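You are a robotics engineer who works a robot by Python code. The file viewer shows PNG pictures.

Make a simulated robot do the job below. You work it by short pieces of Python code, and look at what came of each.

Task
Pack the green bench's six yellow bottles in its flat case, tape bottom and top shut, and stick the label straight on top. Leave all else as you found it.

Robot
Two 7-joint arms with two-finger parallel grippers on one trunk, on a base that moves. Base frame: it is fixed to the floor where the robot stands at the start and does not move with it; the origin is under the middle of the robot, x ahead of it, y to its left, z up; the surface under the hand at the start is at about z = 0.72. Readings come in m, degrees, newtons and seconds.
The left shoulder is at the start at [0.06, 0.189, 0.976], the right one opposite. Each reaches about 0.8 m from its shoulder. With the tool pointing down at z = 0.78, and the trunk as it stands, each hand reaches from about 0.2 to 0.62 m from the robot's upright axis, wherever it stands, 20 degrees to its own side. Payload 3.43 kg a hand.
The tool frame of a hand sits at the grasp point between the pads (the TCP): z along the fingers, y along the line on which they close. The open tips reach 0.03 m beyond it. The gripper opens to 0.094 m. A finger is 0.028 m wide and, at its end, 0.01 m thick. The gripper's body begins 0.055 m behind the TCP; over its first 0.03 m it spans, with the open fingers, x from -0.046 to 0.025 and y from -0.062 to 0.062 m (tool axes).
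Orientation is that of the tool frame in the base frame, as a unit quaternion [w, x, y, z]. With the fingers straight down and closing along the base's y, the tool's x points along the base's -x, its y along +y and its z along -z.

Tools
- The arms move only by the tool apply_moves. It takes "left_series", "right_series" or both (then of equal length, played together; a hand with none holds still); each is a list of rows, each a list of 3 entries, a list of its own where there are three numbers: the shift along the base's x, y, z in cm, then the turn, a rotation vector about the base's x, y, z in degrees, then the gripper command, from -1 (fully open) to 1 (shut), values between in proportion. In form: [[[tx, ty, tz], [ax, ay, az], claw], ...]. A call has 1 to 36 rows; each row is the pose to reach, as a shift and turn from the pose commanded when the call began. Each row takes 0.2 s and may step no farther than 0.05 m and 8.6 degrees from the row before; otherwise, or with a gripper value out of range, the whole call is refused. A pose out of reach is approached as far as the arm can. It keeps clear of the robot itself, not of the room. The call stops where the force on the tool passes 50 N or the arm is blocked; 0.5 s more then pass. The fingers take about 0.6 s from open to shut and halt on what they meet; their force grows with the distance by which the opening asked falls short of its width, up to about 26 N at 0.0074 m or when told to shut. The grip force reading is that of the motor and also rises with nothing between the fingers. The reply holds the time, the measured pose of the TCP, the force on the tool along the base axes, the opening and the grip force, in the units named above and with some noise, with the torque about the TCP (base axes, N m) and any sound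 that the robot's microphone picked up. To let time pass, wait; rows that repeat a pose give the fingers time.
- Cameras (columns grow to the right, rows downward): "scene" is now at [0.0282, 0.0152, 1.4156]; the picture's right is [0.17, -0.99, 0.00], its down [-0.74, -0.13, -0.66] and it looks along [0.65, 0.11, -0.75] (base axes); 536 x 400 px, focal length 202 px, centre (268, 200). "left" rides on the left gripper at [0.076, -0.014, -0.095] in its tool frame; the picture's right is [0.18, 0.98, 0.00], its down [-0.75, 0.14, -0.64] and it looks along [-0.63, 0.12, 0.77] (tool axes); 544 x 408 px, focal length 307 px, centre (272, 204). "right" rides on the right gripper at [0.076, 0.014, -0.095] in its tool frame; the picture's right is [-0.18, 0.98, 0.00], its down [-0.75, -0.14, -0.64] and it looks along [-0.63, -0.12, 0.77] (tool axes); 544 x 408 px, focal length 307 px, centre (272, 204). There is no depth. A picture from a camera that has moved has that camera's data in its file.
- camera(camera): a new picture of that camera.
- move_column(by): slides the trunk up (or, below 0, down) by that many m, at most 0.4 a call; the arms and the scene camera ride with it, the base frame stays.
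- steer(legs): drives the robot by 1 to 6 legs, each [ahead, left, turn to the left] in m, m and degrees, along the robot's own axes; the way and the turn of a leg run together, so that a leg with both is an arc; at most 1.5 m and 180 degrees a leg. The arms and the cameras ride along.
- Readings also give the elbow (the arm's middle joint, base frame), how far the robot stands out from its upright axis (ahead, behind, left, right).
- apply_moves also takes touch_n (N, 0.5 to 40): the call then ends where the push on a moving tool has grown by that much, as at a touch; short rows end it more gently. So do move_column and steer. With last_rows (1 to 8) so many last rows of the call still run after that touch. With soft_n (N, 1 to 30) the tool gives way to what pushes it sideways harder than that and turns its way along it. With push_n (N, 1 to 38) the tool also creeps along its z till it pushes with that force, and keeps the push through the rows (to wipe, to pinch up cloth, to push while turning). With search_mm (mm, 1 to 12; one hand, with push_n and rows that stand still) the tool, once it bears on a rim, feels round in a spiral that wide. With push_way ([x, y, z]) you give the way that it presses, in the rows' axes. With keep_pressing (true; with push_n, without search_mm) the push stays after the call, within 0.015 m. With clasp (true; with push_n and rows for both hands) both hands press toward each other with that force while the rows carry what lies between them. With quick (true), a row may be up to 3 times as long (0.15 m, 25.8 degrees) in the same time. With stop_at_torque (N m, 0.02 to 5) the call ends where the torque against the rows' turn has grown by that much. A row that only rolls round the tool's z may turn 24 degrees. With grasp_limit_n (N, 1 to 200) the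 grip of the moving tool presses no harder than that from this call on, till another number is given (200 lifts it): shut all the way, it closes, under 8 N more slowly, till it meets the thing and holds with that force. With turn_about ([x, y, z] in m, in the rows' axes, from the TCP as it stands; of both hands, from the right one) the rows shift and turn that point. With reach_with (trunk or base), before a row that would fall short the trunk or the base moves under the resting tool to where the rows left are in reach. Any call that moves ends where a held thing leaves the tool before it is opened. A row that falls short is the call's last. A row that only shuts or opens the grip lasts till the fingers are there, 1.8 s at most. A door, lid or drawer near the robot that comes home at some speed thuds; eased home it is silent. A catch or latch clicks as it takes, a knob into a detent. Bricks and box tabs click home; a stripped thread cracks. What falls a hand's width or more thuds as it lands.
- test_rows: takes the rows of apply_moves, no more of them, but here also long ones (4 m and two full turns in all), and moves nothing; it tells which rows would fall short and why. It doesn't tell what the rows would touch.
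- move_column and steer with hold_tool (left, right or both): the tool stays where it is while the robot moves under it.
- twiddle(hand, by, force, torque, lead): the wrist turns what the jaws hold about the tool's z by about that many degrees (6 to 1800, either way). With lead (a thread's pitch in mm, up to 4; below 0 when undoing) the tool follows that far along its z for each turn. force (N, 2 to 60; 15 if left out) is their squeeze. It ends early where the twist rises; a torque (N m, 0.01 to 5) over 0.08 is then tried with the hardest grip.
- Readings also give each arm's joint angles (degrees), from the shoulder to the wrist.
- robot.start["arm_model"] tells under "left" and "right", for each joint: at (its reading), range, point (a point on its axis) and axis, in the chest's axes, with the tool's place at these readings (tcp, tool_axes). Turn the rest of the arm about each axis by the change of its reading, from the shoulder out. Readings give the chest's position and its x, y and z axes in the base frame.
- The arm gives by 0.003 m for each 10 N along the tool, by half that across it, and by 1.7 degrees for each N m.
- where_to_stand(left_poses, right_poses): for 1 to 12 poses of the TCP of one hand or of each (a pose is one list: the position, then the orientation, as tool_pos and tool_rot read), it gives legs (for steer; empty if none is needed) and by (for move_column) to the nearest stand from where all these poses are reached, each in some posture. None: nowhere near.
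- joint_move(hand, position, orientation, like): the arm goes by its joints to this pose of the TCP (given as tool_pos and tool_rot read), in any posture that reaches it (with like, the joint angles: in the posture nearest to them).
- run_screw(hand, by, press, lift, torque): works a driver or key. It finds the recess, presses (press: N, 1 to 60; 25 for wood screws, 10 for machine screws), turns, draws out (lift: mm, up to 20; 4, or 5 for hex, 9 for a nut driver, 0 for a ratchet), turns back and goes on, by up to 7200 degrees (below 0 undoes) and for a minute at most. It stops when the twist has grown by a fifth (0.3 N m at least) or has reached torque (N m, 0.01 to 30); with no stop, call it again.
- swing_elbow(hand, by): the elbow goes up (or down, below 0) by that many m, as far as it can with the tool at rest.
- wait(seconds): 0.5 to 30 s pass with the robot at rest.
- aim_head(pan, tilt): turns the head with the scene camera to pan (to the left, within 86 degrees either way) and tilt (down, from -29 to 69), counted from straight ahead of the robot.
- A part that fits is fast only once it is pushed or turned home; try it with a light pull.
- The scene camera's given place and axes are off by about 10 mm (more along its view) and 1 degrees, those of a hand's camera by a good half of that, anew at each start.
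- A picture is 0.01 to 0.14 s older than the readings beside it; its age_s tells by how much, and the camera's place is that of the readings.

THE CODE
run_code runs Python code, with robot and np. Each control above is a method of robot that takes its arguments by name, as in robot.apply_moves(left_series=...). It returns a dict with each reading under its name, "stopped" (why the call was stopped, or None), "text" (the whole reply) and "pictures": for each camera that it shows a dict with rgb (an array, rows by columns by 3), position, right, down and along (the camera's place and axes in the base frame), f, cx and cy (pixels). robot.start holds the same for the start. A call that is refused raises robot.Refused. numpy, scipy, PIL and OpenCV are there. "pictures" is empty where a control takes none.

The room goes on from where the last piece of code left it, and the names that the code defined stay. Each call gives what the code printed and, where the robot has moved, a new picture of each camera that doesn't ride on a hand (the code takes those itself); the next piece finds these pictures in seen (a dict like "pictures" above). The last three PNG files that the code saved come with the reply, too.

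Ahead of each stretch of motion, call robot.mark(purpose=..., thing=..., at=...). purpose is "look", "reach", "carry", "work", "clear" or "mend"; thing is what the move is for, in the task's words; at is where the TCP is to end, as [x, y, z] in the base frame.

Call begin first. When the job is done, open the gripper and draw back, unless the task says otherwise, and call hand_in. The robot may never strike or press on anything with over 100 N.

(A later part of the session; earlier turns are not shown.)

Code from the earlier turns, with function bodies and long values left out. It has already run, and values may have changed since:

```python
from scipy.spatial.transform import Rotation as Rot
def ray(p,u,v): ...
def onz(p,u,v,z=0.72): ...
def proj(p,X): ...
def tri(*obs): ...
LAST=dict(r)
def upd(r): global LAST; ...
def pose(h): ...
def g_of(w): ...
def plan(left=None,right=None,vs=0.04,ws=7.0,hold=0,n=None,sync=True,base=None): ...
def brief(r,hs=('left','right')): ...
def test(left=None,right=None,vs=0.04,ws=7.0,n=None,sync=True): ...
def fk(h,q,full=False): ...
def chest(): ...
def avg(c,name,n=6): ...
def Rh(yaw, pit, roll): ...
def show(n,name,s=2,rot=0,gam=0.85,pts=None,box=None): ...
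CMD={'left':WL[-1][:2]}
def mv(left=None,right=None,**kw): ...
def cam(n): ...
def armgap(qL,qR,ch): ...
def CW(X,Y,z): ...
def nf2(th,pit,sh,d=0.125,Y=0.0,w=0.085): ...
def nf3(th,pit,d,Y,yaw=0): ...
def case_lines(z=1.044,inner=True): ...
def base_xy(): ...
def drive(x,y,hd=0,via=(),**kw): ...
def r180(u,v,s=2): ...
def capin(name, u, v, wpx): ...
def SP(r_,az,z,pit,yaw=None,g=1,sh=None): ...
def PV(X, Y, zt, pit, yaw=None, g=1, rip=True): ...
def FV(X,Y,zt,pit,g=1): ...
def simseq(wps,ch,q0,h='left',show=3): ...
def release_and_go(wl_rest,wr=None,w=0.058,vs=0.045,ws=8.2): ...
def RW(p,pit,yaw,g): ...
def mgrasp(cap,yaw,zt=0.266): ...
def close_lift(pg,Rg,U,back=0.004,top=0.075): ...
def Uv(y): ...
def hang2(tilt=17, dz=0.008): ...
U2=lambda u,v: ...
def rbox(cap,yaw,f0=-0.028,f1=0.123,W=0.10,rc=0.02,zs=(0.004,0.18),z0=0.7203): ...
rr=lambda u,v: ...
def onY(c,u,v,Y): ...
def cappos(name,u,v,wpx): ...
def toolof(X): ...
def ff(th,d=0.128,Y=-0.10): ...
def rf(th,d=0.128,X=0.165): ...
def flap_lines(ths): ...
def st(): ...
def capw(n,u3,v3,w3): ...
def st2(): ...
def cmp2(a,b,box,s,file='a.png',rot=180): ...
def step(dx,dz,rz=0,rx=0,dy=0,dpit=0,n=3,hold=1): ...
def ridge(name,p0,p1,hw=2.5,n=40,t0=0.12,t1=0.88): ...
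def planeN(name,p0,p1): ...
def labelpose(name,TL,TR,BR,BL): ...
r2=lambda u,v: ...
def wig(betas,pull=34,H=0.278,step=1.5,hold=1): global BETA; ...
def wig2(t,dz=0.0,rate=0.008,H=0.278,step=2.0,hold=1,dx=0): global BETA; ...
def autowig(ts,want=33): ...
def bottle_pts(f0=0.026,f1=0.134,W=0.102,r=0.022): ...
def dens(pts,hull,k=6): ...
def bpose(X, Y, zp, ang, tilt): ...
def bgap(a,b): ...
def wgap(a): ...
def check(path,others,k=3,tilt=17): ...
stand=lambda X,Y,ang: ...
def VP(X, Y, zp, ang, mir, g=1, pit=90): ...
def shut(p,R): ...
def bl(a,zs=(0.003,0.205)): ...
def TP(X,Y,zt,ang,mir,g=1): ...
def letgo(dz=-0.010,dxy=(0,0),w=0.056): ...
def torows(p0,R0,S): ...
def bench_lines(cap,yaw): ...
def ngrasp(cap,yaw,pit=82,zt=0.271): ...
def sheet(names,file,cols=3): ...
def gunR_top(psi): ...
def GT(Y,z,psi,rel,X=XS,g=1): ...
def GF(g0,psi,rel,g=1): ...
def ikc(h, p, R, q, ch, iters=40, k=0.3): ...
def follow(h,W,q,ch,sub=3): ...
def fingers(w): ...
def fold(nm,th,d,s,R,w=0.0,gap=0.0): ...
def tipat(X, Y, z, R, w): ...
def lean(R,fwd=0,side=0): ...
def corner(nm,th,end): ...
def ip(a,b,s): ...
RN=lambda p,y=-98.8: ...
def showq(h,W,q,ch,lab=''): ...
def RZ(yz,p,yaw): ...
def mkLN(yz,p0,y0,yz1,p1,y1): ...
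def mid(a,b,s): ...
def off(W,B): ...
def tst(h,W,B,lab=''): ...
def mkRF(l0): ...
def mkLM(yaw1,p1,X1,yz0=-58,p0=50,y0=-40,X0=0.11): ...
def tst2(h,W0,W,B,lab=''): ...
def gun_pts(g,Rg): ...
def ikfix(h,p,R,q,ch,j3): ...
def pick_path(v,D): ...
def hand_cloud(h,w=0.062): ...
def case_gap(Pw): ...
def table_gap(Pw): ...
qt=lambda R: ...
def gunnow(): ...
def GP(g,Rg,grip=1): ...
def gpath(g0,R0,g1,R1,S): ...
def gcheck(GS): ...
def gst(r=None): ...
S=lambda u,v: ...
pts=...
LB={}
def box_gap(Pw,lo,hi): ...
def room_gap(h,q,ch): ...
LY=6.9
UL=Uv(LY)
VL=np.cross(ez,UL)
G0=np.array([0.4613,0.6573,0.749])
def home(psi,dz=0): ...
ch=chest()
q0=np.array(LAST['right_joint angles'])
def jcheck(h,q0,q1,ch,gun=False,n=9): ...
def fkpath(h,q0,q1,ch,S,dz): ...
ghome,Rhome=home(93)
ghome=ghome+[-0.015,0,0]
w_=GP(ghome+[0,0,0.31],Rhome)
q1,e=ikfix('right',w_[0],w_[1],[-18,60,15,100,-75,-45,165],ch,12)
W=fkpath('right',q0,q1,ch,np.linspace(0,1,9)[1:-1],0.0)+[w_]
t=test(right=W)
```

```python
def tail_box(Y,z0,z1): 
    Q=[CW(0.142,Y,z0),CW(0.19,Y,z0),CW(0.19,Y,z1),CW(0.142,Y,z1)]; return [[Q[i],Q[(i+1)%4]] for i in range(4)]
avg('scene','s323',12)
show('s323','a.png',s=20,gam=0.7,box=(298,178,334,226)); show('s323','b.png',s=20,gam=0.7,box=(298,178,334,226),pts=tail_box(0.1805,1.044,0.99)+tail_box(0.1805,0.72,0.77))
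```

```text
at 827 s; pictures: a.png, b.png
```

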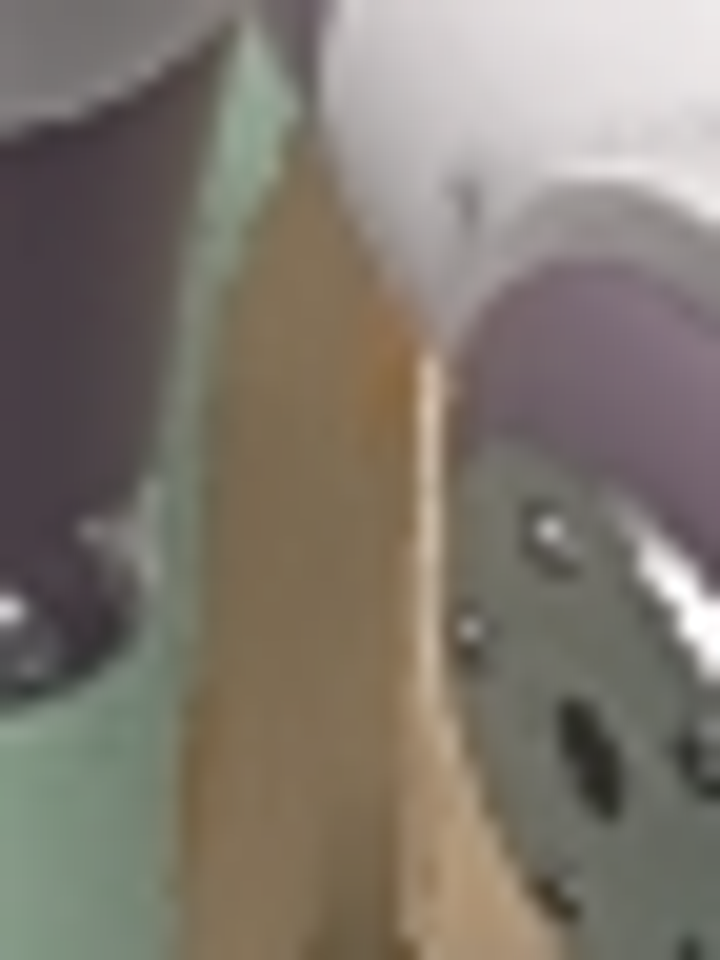

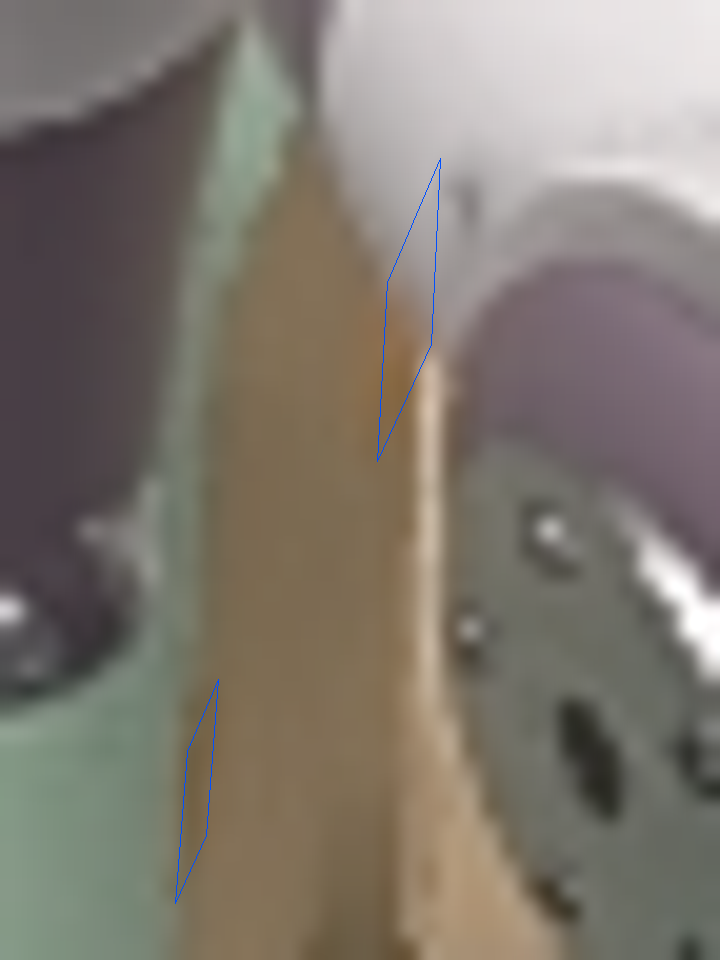

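```python
c_,A_=chest(); print(room_gap('right',LAST['right_joint angles'],(c_-[0,0,0.2],A_)),room_gap('left',LAST['left_joint angles'],(c_-[0,0,0.2],A_)))
r=upd(robot.move_column(by=-0.2)); CMD.clear(); brief(r,['right'])
W=[GP(ghome+[0,0,0.015],Rhome)]
t=test(right=W+[GP(ghome,Rhome)])
if 'every row' in t['text'] and r['stopped'] is None:
    r=mv(right=W,vs=0.025,quiet=True); print(gunnow()[0],room_gap('right',LAST['right_joint angles'],chest()))
    r=mv(right=[GP(ghome+[0,0,-0.006],Rhome)],vs=0.004,touch_n=5,quiet=True); brief(r,['right']); print(gunnow()[0])
avg('right','r324',3); show('r324','b.png',s=2,pts=gun_pts(*gunnow())); avg('scene','s324',3); show('s324','a.png',s=2)
```

```text
{'case': 0.063, 'stand': 0.374, 'bench': 0.248} {'case': 0.414, 'stand': 0.286, 'bench': 0.413}
t 829.7 stopped: None
right pos [0.4407 0.4504 0.8673] z [-0.035  0.692 -0.721] y [ 0.999  0.049 -0.001] F [-0.5, -0.3, -3.6] T [-0.35, -0.08, 0.0] w 0.0265 gf 25.4 q [-20.2, 49.8, 30.5, 106.8, -66.1, -46.5, 170.6]
  | robot x, y, heading: [0.12, 0.3967, -0.2]
  | chest position: [0.1217, 0.4004, 1.1935]
  | stops so far: 1, the hardest at 66 N
3 rows: every row is in reach
[0.4634 0.6559 0.7641] {'case': 0.061, 'stand': 0.367, 'bench': 0.152}
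t 833.4 stopped: stopped in row 6 (right hand): the force on the tool changed by as much as was asked; the commanded pose now lies on the row's line, as far along as the tool got
right pos [0.4409 0.4514 0.7603] z [-0.034  0.711 -0.703] y [0.999 0.049 0.   ] F [-0.2, -0.1, -2.0] T [-0.07, -0.13, 0.01] w 0.0265 gf 25.7 q [-19.7, 71.7, 30.6, 88.2, -64.2, -49.2, 166.6]
  | right joints allow a turn about the tool's z of: [0.0, -360.0]
  | robot x, y, heading: [0.12, 0.3967, -0.2]
  | chest position: [0.1218, 0.4004, 1.1934]
  | stops so far: 1, the hardest at 66 N
  | stopped in row 6 (right hand): the force on the tool changed by as much as was asked; the commanded pose now lies on the row's line, as far along as the tool got
[0.464  0.6547 0.7557]
at 833 s; pictures: scene, b.png, a.png
```

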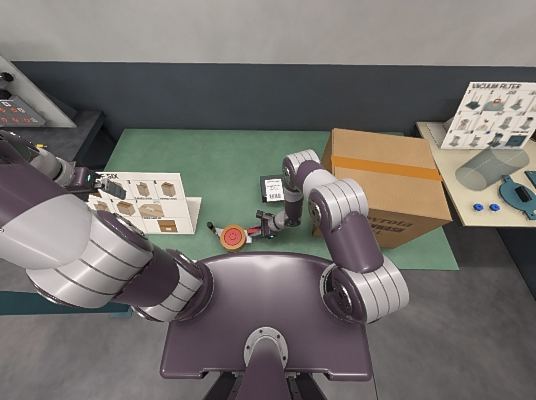

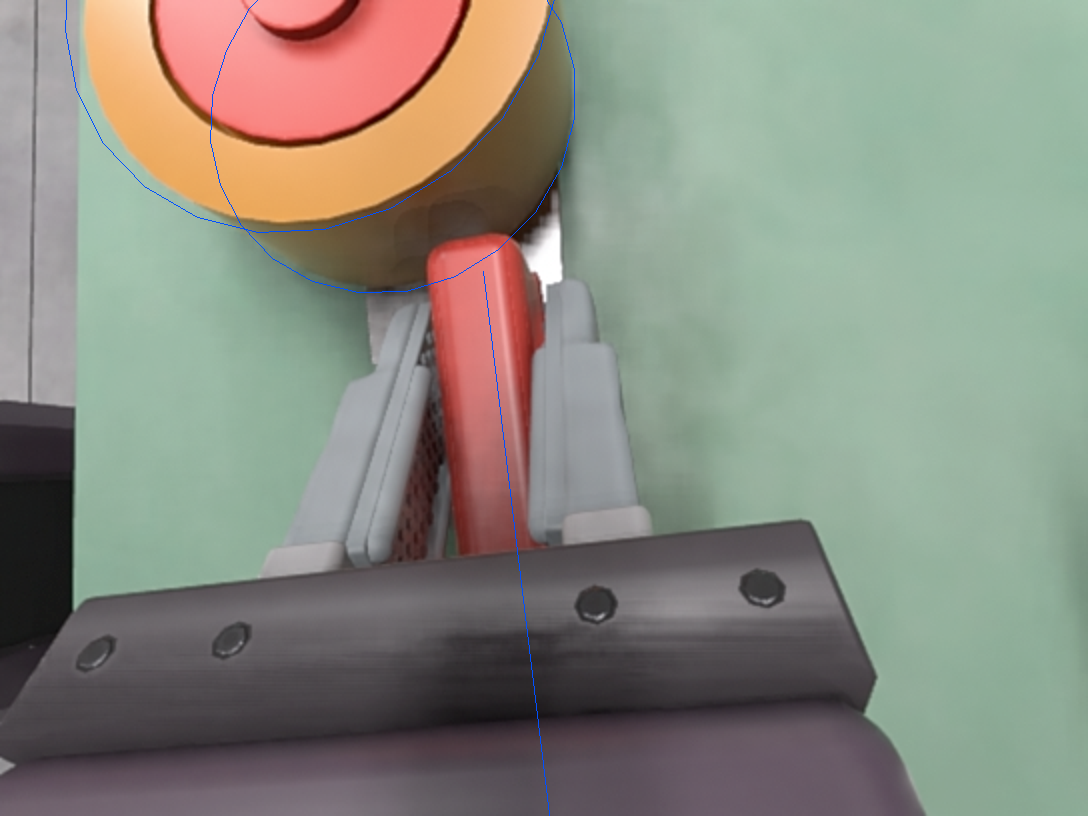

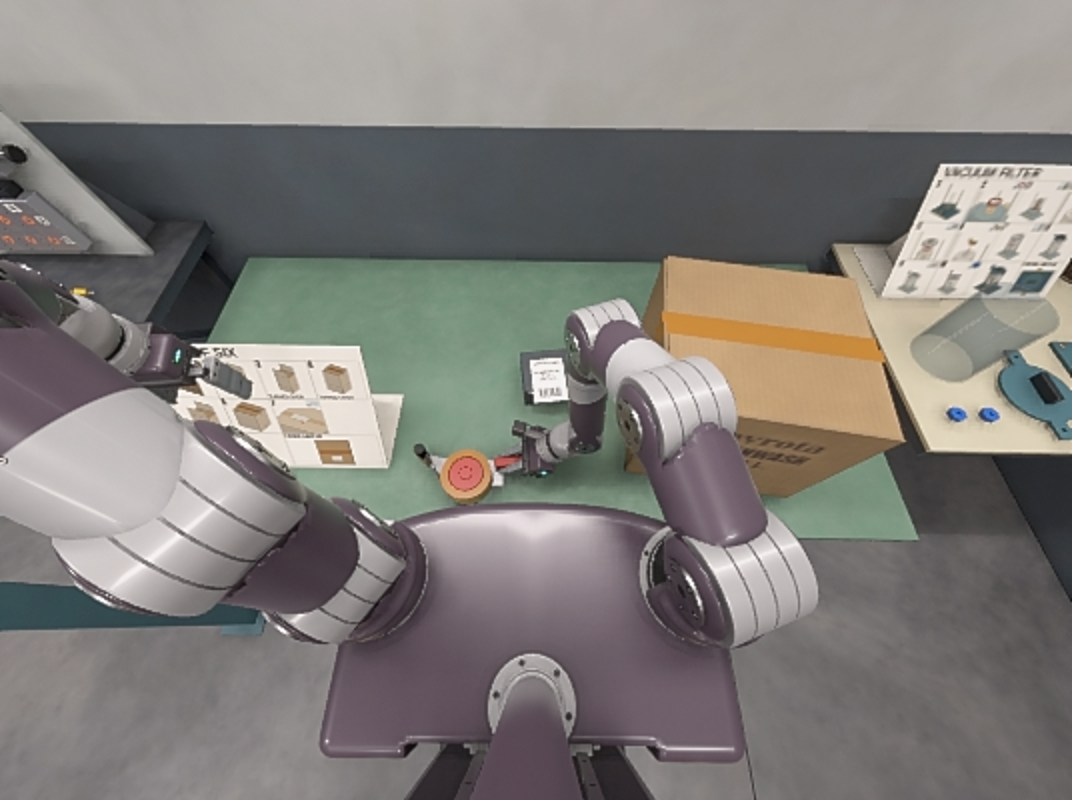

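```python
CMD.clear(); p,R=pose('right')
robot.mark(purpose='clear',thing='tape gun',at=[0.43,0.42,1.08])
r=mv(right=[(p+[0,0,-0.001],R,g_of(0.04)),(p+[0,0,-0.001],R,g_of(0.052))],n=2,hold=2,quiet=True)
W=[(p+[0,-0.008,0.05],R,g_of(0.052)),(np.array([0.46,0.44,0.93]),RZ(80,47,-110),0.3),(np.array([0.50,0.40,1.08]),RZ(55,45,-90),1)]
t=test(right=W)
if 'every row' in t['text']:
    r=mv(right=W,vs=0.04,quiet=True); brief(r,['right'])
avg('scene','s325',6); show('s325','a.png',s=5,box=(180,140,360,270),pts=gun_pts(G0,Rot.from_euler('z',99.8,degrees=True)))
avg('right','r325',4); show('r325','b.png',s=2)
ch=chest(); q0=np.array(LAST['right_joint angles'])
wp=(np.array([0.55,0.06,1.15]),Rh(35,65,0)); q1,e=ikfix('right',wp[0],wp[1],[20,20,10,110,60,30,-90],ch,10); print(q0,q1.round(),e); jcheck('right',q0,q1,ch,n=8)
```

```text
9 rows: right hand would fall short: row 4, 5 (row 4: joint 3, 4, 7 at its end (1 is at the shoulder); short by 0.013 m and 2.0 degrees; another posture of the arm reaches the last pose; with reach_with the robot looks for a place from which the rows are in reach)
[-20.3  71.3  30.6  88.4 -63.4 -48.4 166.5] [ 34.  13.  10. 107.  33.  46. -92.] 2.2664447026889974e-05
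[0.44  0.452 0.759] hand case 0.077 zmin 0.728 {'case': 0.061, 'stand': 0.364, 'bench': 0.137} arms 0.217
[0.55  0.384 0.788] hand case 0.052 zmin 0.747 {'case': 0.041, 'stand': 0.403, 'bench': 0.19} arms 0.231
[0.618 0.291 0.835] hand case 0.009 zmin 0.796 {'case': 0.006, 'stand': 0.445, 'bench': 0.249} arms 0.237
[0.642 0.197 0.891] hand case 0.000 zmin 0.853 {'case': -0.015, 'stand': 0.501, 'bench': 0.311} arms 0.238
[0.631 0.123 0.951] hand case 0.000 zmin 0.917 {'case': 0.049, 'stand': 0.546, 'bench': 0.377} arms 0.238
[0.602 0.077 1.012] hand case 0.000 zmin 0.979 {'case': 0.115, 'stand': 0.546, 'bench': 0.416} arms 0.238
[0.572 0.059 1.077] hand case 0.000 zmin 1.044 {'case': 0.179, 'stand': 0.546, 'bench': 0.416} arms 0.238
[0.55 0.06 1.15] hand case 0.069 zmin 1.117 {'case': 0.219, 'stand': 0.546, 'bench': 0.416} arms 0.238
at 835 s; pictures: scene, a.png, b.png
```

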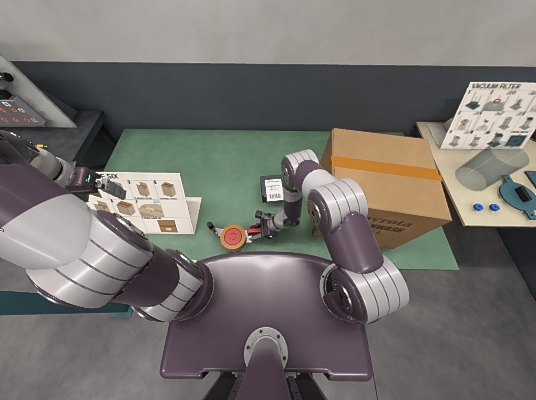

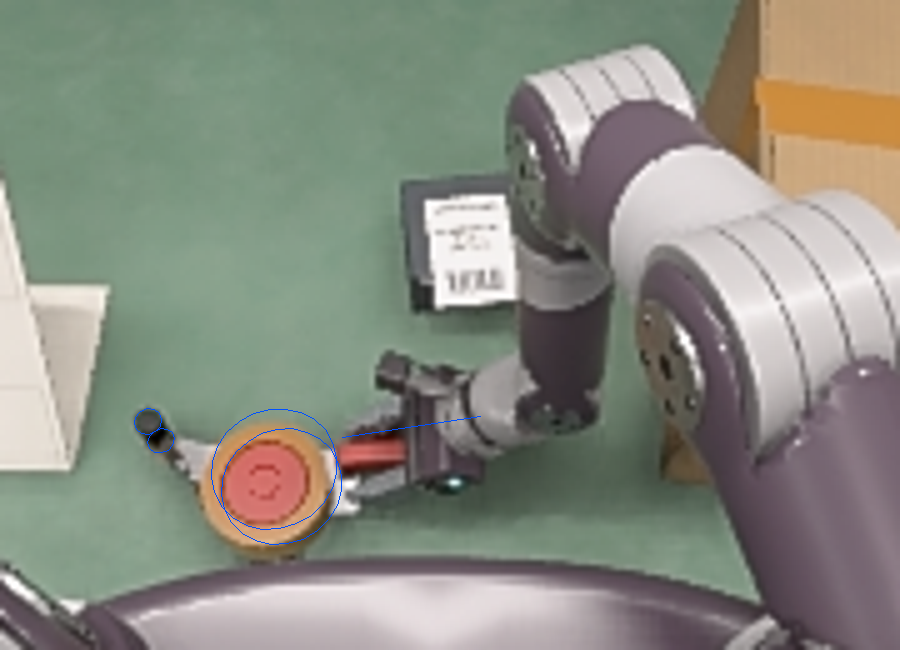

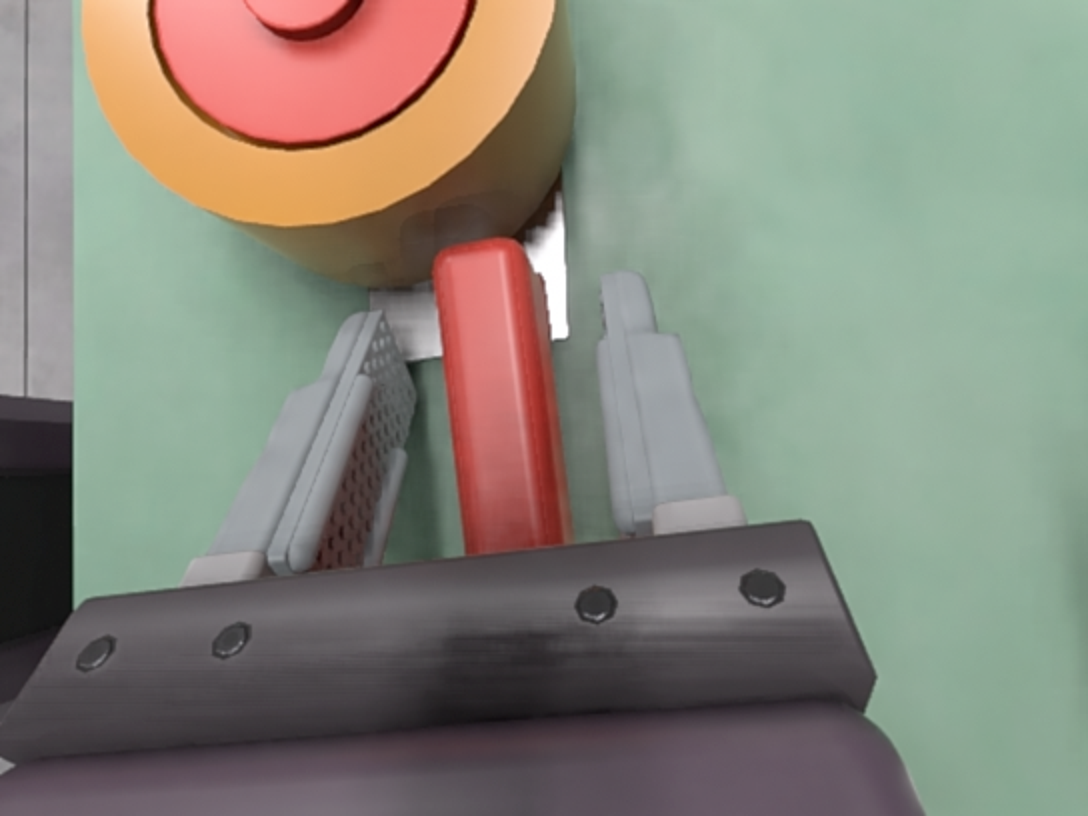

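```python
p,R=CMD['right']
W=[(p+[0,-0.008,0.05],R,g_of(0.052)),(np.array([0.46,0.44,0.92]),RZ(80,45,-80),0.3),(np.array([0.52,0.40,1.06]),RZ(60,42,-50),1),(np.array([0.57,0.33,1.17]),RZ(45,38,-25),1)]
t=test(right=W)
if 'every row' in t['text']:
    r=mv(right=W,vs=0.04,quiet=True); brief(r,['right'])
    avg('scene','s326',6); show('s326','a.png',s=5,box=(180,140,360,270),pts=gun_pts(G0,Rot.from_euler('z',99.8,degrees=True)))
    avg('right','r326',4); show('r326','b.png',s=2)
    ch=chest(); q0=np.array(LAST['right_joint angles'])
    wp=(np.array([0.55,0.06,1.16]),Rh(35,65,0)); q1,e=ikfix('right',wp[0],wp[1],[20,20,10,110,60,30,-90],ch,10); print(q0,q1.round(),e); jcheck('right',q0,q1,ch,n=8)
```

```text
15 rows: every row is in reach
t 838.0 stopped: None
right pos [0.569  0.3309 1.1688] z [ 0.57   0.546 -0.614] y [0.167 0.654 0.738] F [-0.7, 0.7, -0.1] T [-0.02, 0.02, -0.02] w 0.0001 gf 20.4 q [-1.6, 0.3, 18.1, 125.3, -78.6, -33.0, 116.4]
  | right joints allow a turn about the tool's z of: [60.0, -300.0]
  | robot x, y, heading: [0.12, 0.3967, -0.2]
  | chest position: [0.1207, 0.4006, 1.1931]
  | stops so far: 1, the hardest at 66 N
[ -1.6   0.3  18.1 125.3 -78.6 -33.  116.4] [ 34.  12.  10. 105.  32.  48. -90.] 4.2950373121074646e-05
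[0.568 0.331 1.169] hand case 0.131 zmin 1.128 {'case': 0.2, 'stand': 0.546, 'bench': 0.416} arms 0.238
[0.614 0.251 1.174] hand case 0.112 zmin 1.134 {'case': 0.206, 'stand': 0.546, 'bench': 0.416} arms 0.238
[0.628 0.17  1.172] hand case 0.088 zmin 1.136 {'case': 0.213, 'stand': 0.546, 'bench': 0.416} arms 0.238
[0.615 0.102 1.163] hand case 0.082 zmin 1.130 {'case': 0.219, 'stand': 0.546, 'bench': 0.416} arms 0.238
[0.588 0.06  1.151] hand case 0.066 zmin 1.114 {'case': 0.219, 'stand': 0.546, 'bench': 0.416} arms 0.238
[0.562 0.044 1.142] hand case 0.057 zmin 1.105 {'case': 0.219, 'stand': 0.546, 'bench': 0.416} arms 0.238
[0.548 0.048 1.143] hand case 0.060 zmin 1.108 {'case': 0.219, 'stand': 0.546, 'bench': 0.416} arms 0.238
[0.55 0.06 1.16] hand case 0.079 zmin 1.127 {'case': 0.219, 'stand': 0.546, 'bench': 0.416} arms 0.238
at 838 s; pictures: scene, a.png, b.png
```

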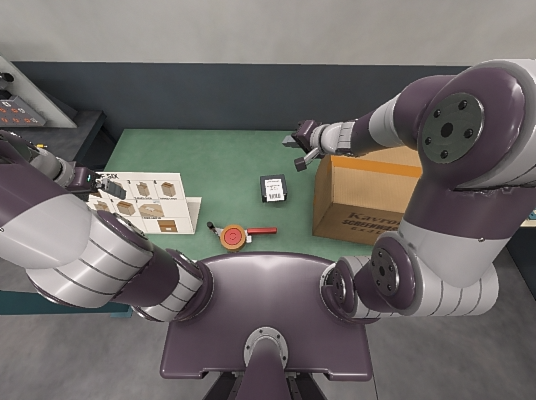

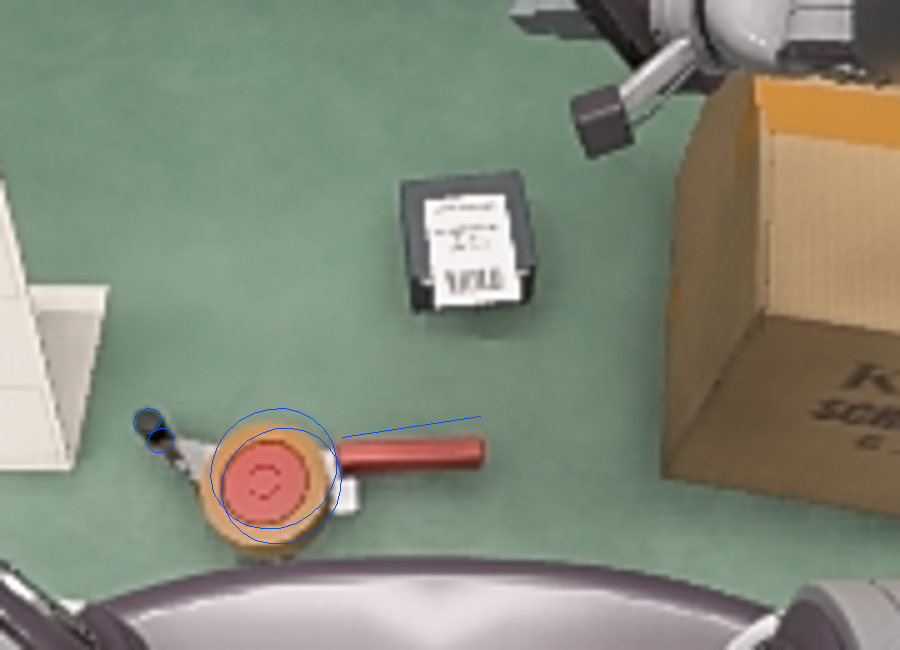

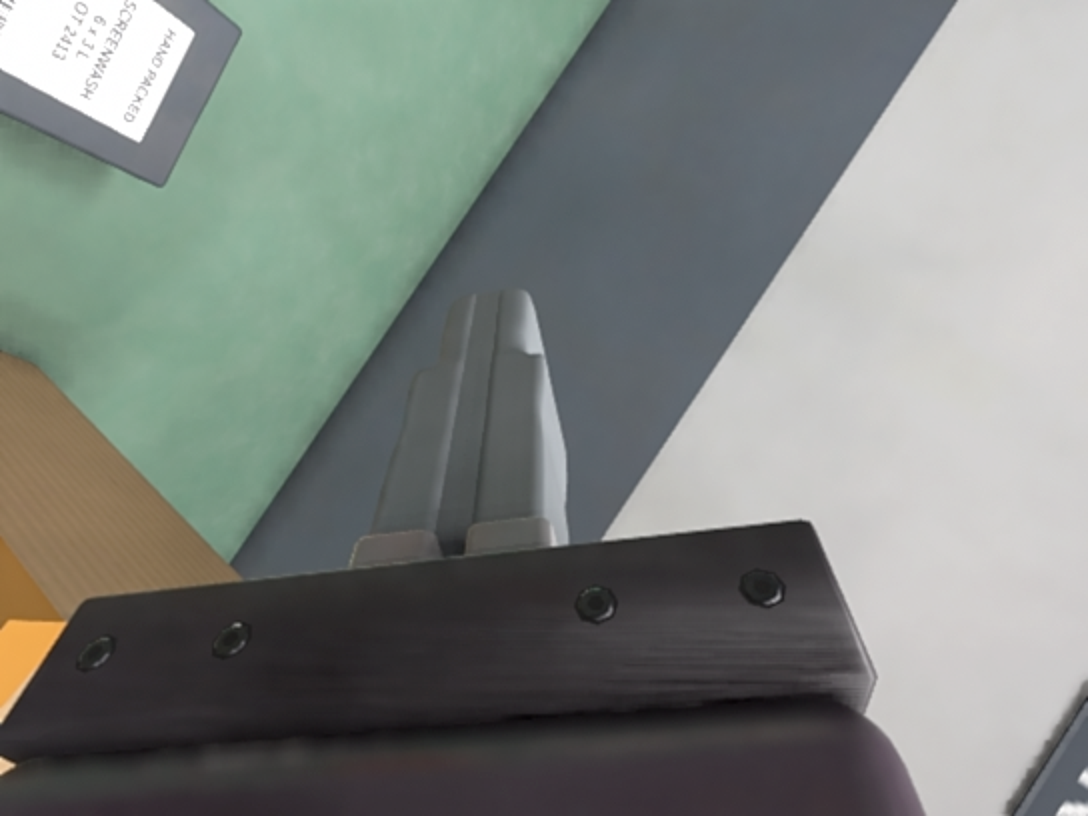

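```python
robot.mark(purpose='clear',thing='tape gun',at=[0.55,0.06,1.16])
r=upd(robot.joint_move(hand='right',position=[float(v) for v in wp[0]],orientation=qt(wp[1]),like=[float(v) for v in q1])); CMD.clear(); brief(r,['right'])
c6=cam('r322'); c7=cam('s326'); S7=lambda u,v:(180+u/5,140+v/5)
pts['FL']+=[(c6,985/2,457/2)]; pts['FR']+=[(c6,1016/2,584/2)]; pts['NL']+=[(c6,791/2,493/2)]
for k,o in pts.items(): X,res=tri(*o); LB[k]=X; print(k,X.round(4),np.round(res,1).tolist())
print('peel bar end',onz(c6,826/2,466/2,0.791),'box corner',onz(c6,839/2,447/2,0.791))
NLc=LB['NL'].copy()
RP=Rh(LY-90,0,90); tipL=NLc+UL*0.009-VL*0.022; pP=tipL-RP.apply([0,0,0.03])
ch=chest(); q0=np.array(LAST['left_joint angles'])
wl=(pP+VL*0.045+[0,0,0.16],Rh(LY-90,10,90)); q1,e=ikfix('left',wl[0],wl[1],[4,75,10,85,-87,-85,-80],ch,10); print(q0,q1.round(),e)
def stand_gap(Pw): return box_gap(Pw,[0.434,0.732,0.72],[0.56,1.15,0.985]).min()
for s in np.linspace(0,1,9):
    q=q0*(1-s)+q1*s; t_,R=fk('left',q); p=ch[1]@t_+ch[0]; Ph=p+hand_cloud('left',0.094)@(ch[1]@R).T; print(p.round(3),'stand %.3f zmin %.3f'%(stand_gap(Ph),Ph[:,2].min()),room_gap('left',q,ch))
```

```text
t 841.4 stopped: None
right pos [0.5519 0.06   1.1595] z [ 0.346  0.245 -0.906] y [-0.577  0.817  0.001] F [-0.2, 0.1, -0.3] T [0.0, -0.03, 0.03] w 0.0001 gf 20.1 q [33.7, 14.9, 4.1, 108.9, 32.5, 47.4, -90.3]
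  | robot x, y, heading: [0.12, 0.3967, -0.2]
  | chest position: [0.1201, 0.3993, 1.1929]
  | stops so far: 1, the hardest at 66 N
FL [0.6823 0.4167 0.7927] [[-1.4, 0.5], [0.6, 0.8], [0.4, -0.1], [-0.8, 0.4]]
FR [0.6912 0.3397 0.794 ] [[-1.5, 0.4], [0.5, 0.7], [0.3, 0.0], [0.4, 0.8]]
NL [0.5679 0.403  0.793 ] [[-1.0, 0.4], [0.5, -0.5], [-1.7, 0.5], [0.0, 0.3]]
NR [0.5763 0.3253 0.7937] [[-0.7, 0.4], [0.1, -0.2], [-0.2, -0.5]]
peel bar end [0.5912 0.4185 0.791 ] box corner [0.6002 0.4298 0.791 ]
[ 54.3   7.3  16.6 107.9  11.5  42.3 -57.3] [ 11.  68.  10.  96. -95. -80. -84.] 1.0194778198072339e-06
[0.415 0.867 1.126] stand 0.111 zmin 1.093 {'case': 0.413, 'stand': 0.289, 'bench': 0.416}
[0.453 0.904 1.094] stand 0.065 zmin 1.050 {'case': 0.413, 'stand': 0.259, 'bench': 0.416}
[0.513 0.917 1.069] stand 0.031 zmin 1.016 {'case': 0.413, 'stand': 0.22, 'bench': 0.416}
[0.585 0.895 1.045] stand 0.003 zmin 0.987 {'case': 0.413, 'stand': 0.178, 'bench': 0.416}
[0.65  0.834 1.019] stand 0.032 zmin 0.957 {'case': 0.413, 'stand': 0.135, 'bench': 0.4}
[0.689 0.741 0.992] stand 0.020 zmin 0.928 {'case': 0.413, 'stand': 0.091, 'bench': 0.355}
[0.687 0.632 0.968] stand 0.034 zmin 0.903 {'case': 0.413, 'stand': 0.046, 'bench': 0.31}
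[0.644 0.531 0.954] stand 0.023 zmin 0.889 {'case': 0.411, 'stand': 0.013, 'bench': 0.265}
[0.57  0.457 0.953] stand 0.071 zmin 0.892 {'case': 0.401, 'stand': 0.027, 'bench': 0.22}
at 841 s; pictures: scene
```

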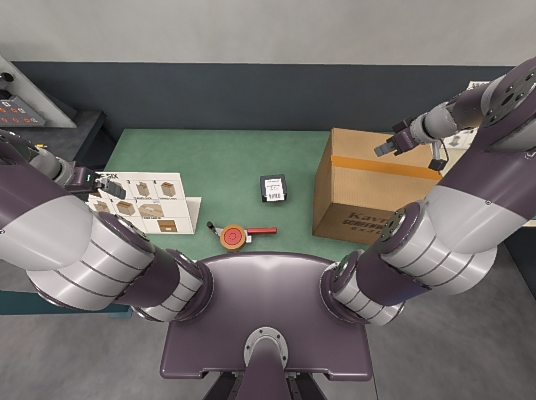

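```python
tipL=NLc+UL*0.005-VL*0.022; pP=tipL-RP.apply([0,0,0.03])
wi=(np.array([0.53,0.53,1.10]),Rh(-40,85,0),g_of(0.03))
qi,e=ikfix('left',wi[0],wi[1],[-10,20,10,120,10,35,-30],ch,10); print(qi.round(),e)
wl=(pP+VL*0.015+[0,0,0.13],Rh(LY-90,8,90)); q1,e=ikfix('left',wl[0],wl[1],[4,75,10,85,-87,-85,-80],ch,10); print(q1.round(),e)
def lcheck(q0,q1):
  for s in np.linspace(0,1,9):
    q=q0*(1-s)+q1*s; t_,R=fk('left',q); p=ch[1]@t_+ch[0]; Ph=p+hand_cloud('left',0.03)@(ch[1]@R).T
    print(p.round(3),'stand %.3f case %.3f zmin %.3f'%(stand_gap(Ph),case_gap(Ph),Ph[:,2].min()),room_gap('left',q,ch),'%.3f'%armgap(q,LAST['right_joint angles'],ch)[0])
lcheck(qi,q1)
t=test(left=[(np.array([0.50,0.68,1.12]),Rh(-15,83,0),0),wi])
```

```text
[ -8.  13.  10. 114.   4.  38. -35.] 1.6922323187411947e-06
[  6.  74.  10.  92. -90. -82. -86.] 1.3335719606947197e-05
[0.53 0.53 1.1 ] stand 0.195 case 0.288 zmin 1.069 {'case': 0.385, 'stand': 0.289, 'bench': 0.416} 0.238
[0.591 0.555 1.069] stand 0.170 case 0.302 zmin 1.033 {'case': 0.374, 'stand': 0.288, 'bench': 0.416} 0.237
[0.644 0.563 1.042] stand 0.134 case 0.317 zmin 1.003 {'case': 0.366, 'stand': 0.25, 'bench': 0.416} 0.237
[0.683 0.553 1.015] stand 0.110 case 0.330 zmin 0.975 {'case': 0.361, 'stand': 0.209, 'bench': 0.416} 0.238
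[0.703 0.529 0.987] stand 0.119 case 0.324 zmin 0.947 {'case': 0.361, 'stand': 0.168, 'bench': 0.371} 0.238
[0.7   0.496 0.96 ] stand 0.127 case 0.296 zmin 0.921 {'case': 0.366, 'stand': 0.128, 'bench': 0.325} 0.238
[0.673 0.463 0.938] stand 0.103 case 0.259 zmin 0.901 {'case': 0.374, 'stand': 0.092, 'bench': 0.277} 0.238
[0.628 0.438 0.925] stand 0.100 case 0.225 zmin 0.886 {'case': 0.382, 'stand': 0.067, 'bench': 0.23} 0.238
[0.57  0.426 0.923] stand 0.102 case 0.208 zmin 0.869 {'case': 0.384, 'stand': 0.056, 'bench': 0.183} 0.238
9 rows: every row is in reach
at 841 s; pictures: scene
```

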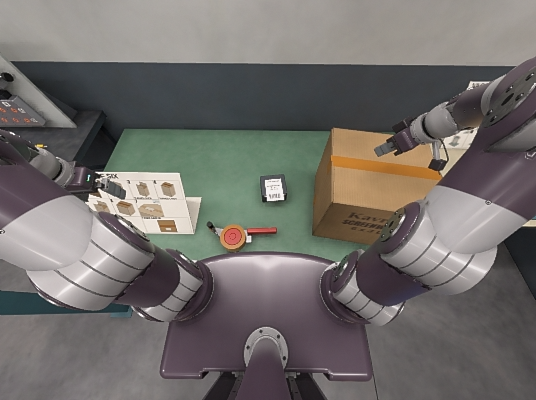

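```python
robot.mark(purpose='reach',thing='label',at=list(pP.round(3)))
CMD.clear(); r=mv(left=[(np.array([0.50,0.68,1.12]),Rh(-15,83,0),0),(wi[0],wi[1],g_of(0.024))],quiet=True); print(LAST['left_joint angles']); 
q0=np.array(LAST['left_joint angles'])
if abs(q0-qi).max()<25:
    r=upd(robot.joint_move(hand='left',position=[float(v) for v in wl[0]],orientation=qt(wl[1]),like=[float(v) for v in q1])); CMD.clear(); brief(r,['left'])
    W=[(pP+VL*0.036+[0,0,0.06],Rh(LY-90,4,90),g_of(0.024)),(pP+VL*0.036+[0,0,0.004],RP,g_of(0.024))]
    t=test(left=W+[(pP,RP,g_of(0.024))])
    if 'every row' in t['text']:
        r=mv(left=W,vs=0.018,hold=1,quiet=True); brief(r,['left'])
LBL=[[LB[a],LB[b]] for a,b in (('NL','FL'),('FL','FR'),('FR','NR'),('NR','NL'))]
avg('left','l327',4); show('l327','a.png',s=2,pts=LBL); avg('scene','s327',4); show('s327','b.png',s=5,box=(180,140,360,270))
```

```text
[-7.2, 8.7, 18.8, 108.5, 4.5, 39.9, -35.8]
t 847.2 stopped: None
left pos [0.5711 0.4262 0.9225] z [ 0.117 -0.983 -0.144] y [ 0.02  -0.143  0.99 ] F [0.0, -1.0, -0.2] T [0.0, -0.01, 0.04] w 0.0238 gf 0.1 q [6.5, 71.6, 14.6, 89.4, -90.1, -81.8, -85.6]
  | robot x, y, heading: [0.12, 0.3967, -0.2]
  | chest position: [0.1225, 0.3989, 1.193]
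  | stops so far: 1, the hardest at 66 N
5 rows: every row is in reach
t 849.2 stopped: None
left pos [0.5671 0.4468 0.7959] z [ 0.121 -0.993  0.008] y [0.002 0.009 1.   ] F [-0.6, 0.0, 0.2] T [0.0, -0.03, 0.01] w 0.0238 gf 0.0 q [10.1, 105.2, 8.5, 56.3, -92.8, -91.1, -80.0]
  | left joints allow a turn about the tool's z of: [90.0, -250.0]
  | robot x, y, heading: [0.12, 0.3967, -0.2]
  | chest position: [0.1213, 0.3997, 1.1937]
  | stops so far: 1, the hardest at 66 N
at 849 s; pictures: scene, a.png, b.png
```

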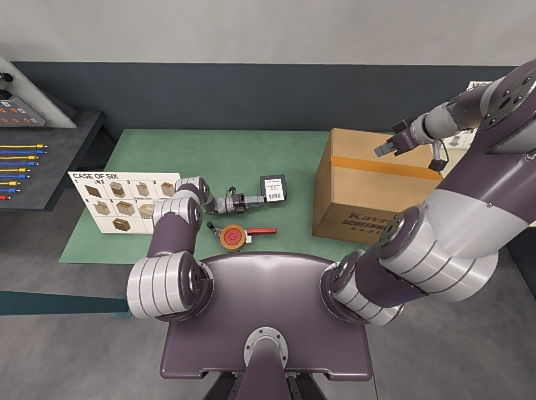

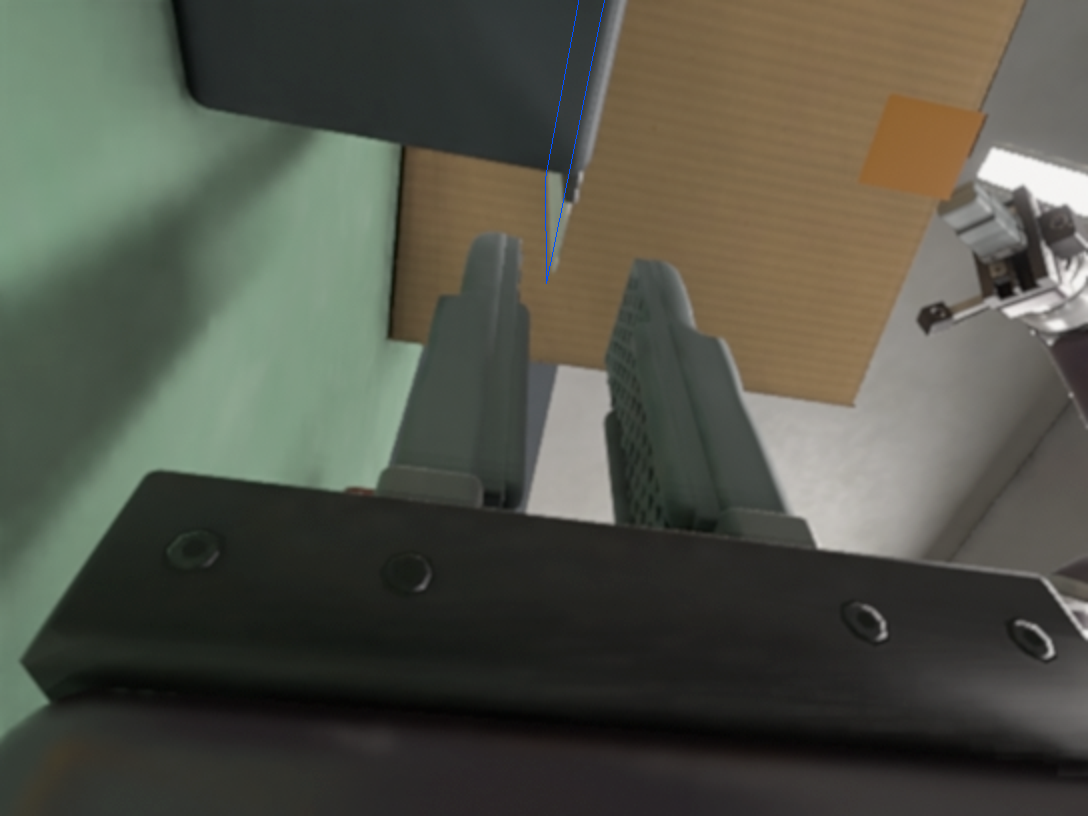

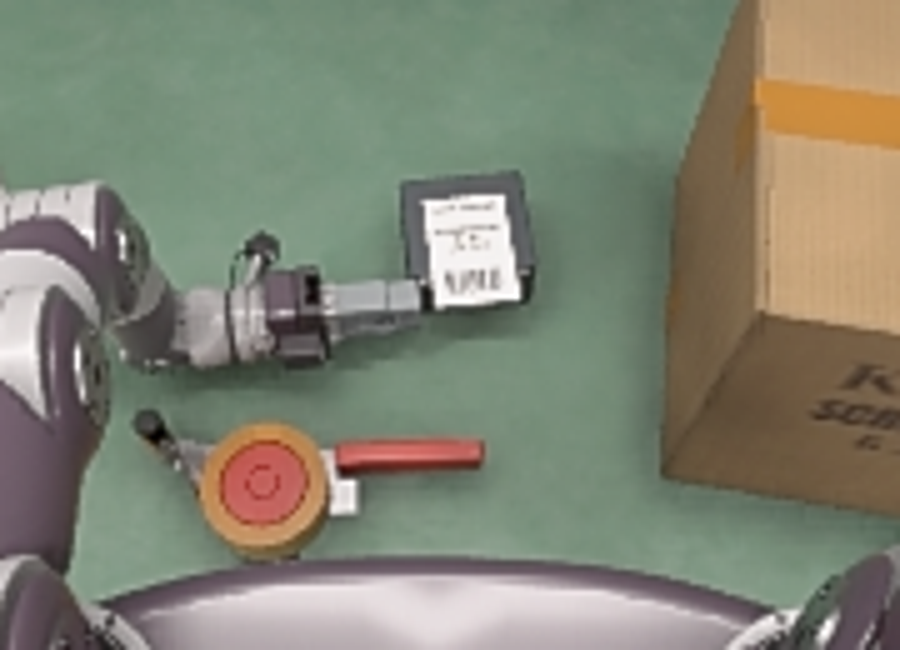

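```python
c=cam('l327'); p,R=pose('left')
for y in (-0.0119,0.0119): print(proj(c,p+R.apply([0.0125,y,0.03]))*2)
show('l327','a.png',s=8,box=(230,70,350,170),pts=LBL+[p+R.apply([x,y,0.03]) for y in (-0.0119,0.0119) for x in (-0.0125,0.0125)])
for uv in [(552,272),(571,205)]:
    d=ray(c,uv[0]/2,uv[1]/2); t_=((NLc-c['position'])@VL)/(d@VL); X=c['position']+t_*d; print(X.round(4),((X-NLc)@UL).round(4))
d=ray(c,572/2,201/2); t_=((NLc+VL*0.012-c['position'])@VL)/(d@VL); X=c['position']+t_*d; print('bar',X.round(4),((X-NLc)@UL).round(4))
```

```text
[522.1797 238.601 ]
[628.1804 256.4361]
[0.5713 0.4034 0.7937] 0.0034
[0.5888 0.4055 0.7948] 0.021
bar [0.5927 0.4181 0.7933] 0.0265
at 849 s; pictures: a.png
```

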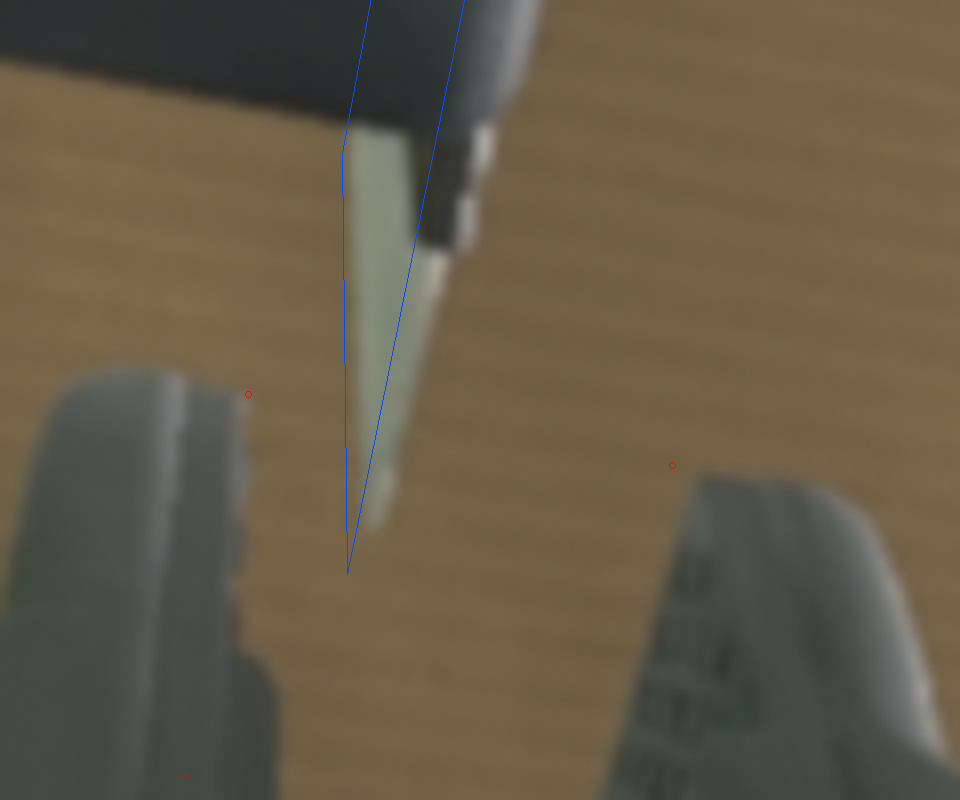

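```python
tipL=NLc+UL*0.007-VL*0.024; tipL[2]=0.7938; pP=tipL-RP.apply([0,0,0.03]); CMD.clear()
r=mv(left=[(pP,RP,g_of(0.02))],vs=0.008,touch_n=3,quiet=True); brief(r,['left']); print(pP)
if r['stopped'] is None:
    r=mv(left=[(pP,RP,g_of(0.004)),(pP,RP,1)],n=3,hold=2,quiet=True); brief(r,['left'])
avg('left','l328',4); show('l328','a.png',s=2); avg('scene','s328',6); show('s328','b.png',s=12,box=(235,165,300,215))
```

```text
t 851.3 stopped: None
left pos [0.5727 0.4102 0.7956] z [ 0.124 -0.992 -0.007] y [-0.002 -0.007  1.   ] F [-0.4, 0.1, -0.1] T [0.0, 0.01, -0.02] w 0.02 gf 0.1 q [4.2, 104.9, 8.7, 56.0, -87.2, -89.1, -79.8]
  | left joints allow a turn about the tool's z of: [90.0, -250.0]
  | robot x, y, heading: [0.12, 0.3967, -0.2]
  | chest position: [0.1212, 0.3995, 1.1937]
  | stops so far: 1, the hardest at 66 N
[0.5741 0.4098 0.7938]
t 853.2 stopped: None
left pos [0.5725 0.4104 0.7956] z [ 0.123 -0.992  0.   ] y [-0.007 -0.     1.   ] F [0.7, 1.9, -0.3] T [-0.04, 0.03, -0.04] w 0.0002 gf 25.8 q [4.3, 105.3, 8.6, 55.6, -87.2, -89.5, -80.0]
  | left joints allow a turn about the tool's z of: [90.0, -250.0]
  | robot x, y, heading: [0.12, 0.3967, -0.2]
  | chest position: [0.1214, 0.3996, 1.1937]
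  | stops so far: 1, the hardest at 66 N
at 853 s; pictures: scene, a.png, b.png
```

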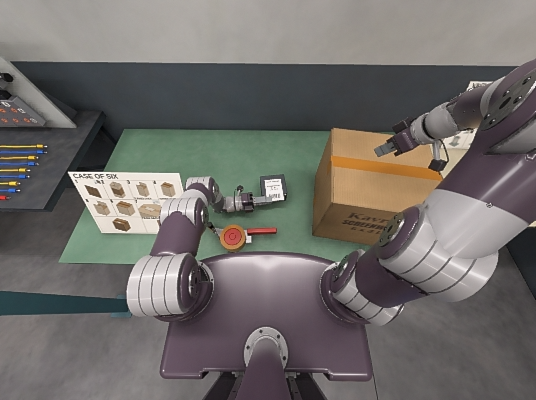

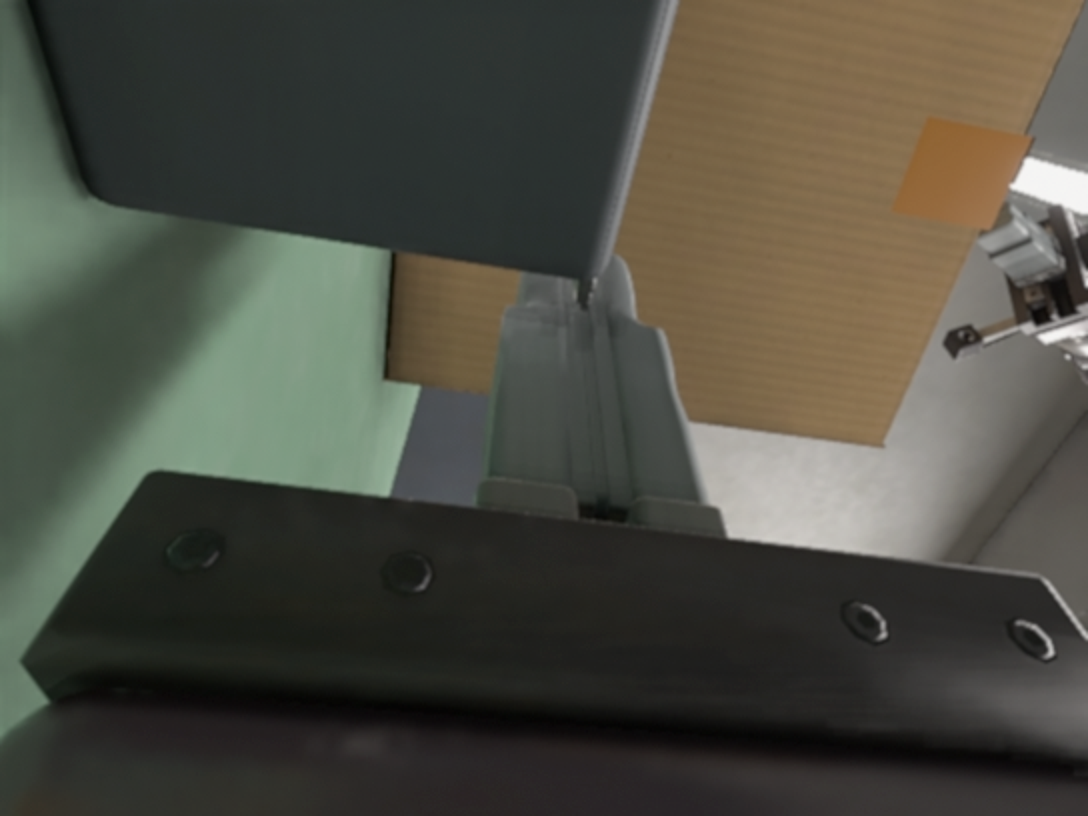

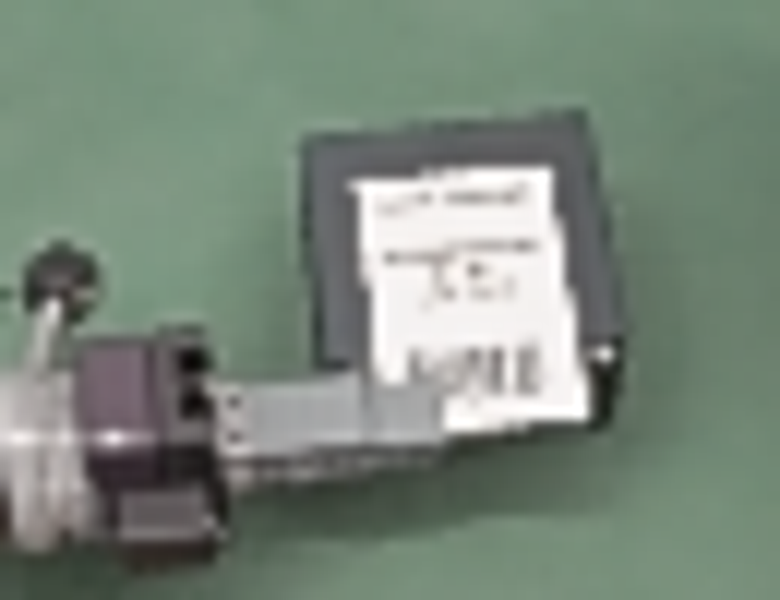

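```python
CMD.clear(); p,R=pose('left')
robot.mark(purpose='work',thing='label: peel it off',at=list((p-UL*0.02+[0,0,0.04]).round(3)))
r=mv(left=[(p-UL*0.010+[0,0,0.005],R,1),(p-UL*0.018+[0,0,0.02],R,1),(p-UL*0.02+[0,0,0.04],R,1)],vs=0.005,touch_n=8,quiet=True); brief(r,['left'])
avg('left','l329',4); show('l329','a.png',s=2); avg('scene','s329',6); show('s329','b.png',s=12,box=(235,165,300,215))
```

```text
t 855.8 stopped: None
left pos [0.5528 0.4083 0.8368] z [ 0.123 -0.992  0.   ] y [-0.007 -0.     1.   ] F [0.3, -0.4, 0.7] T [-0.04, 0.0, 0.0] w 0.0002 gf 26.2 q [4.1, 92.6, 15.1, 69.4, -86.9, -89.9, -87.6]
  | left joints allow a turn about the tool's z of: [90.0, -260.0]
  | robot x, y, heading: [0.12, 0.3967, -0.2]
  | chest position: [0.1213, 0.3994, 1.1937]
  | stops so far: 1, the hardest at 66 N
at 856 s; pictures: scene, a.png, b.png
```

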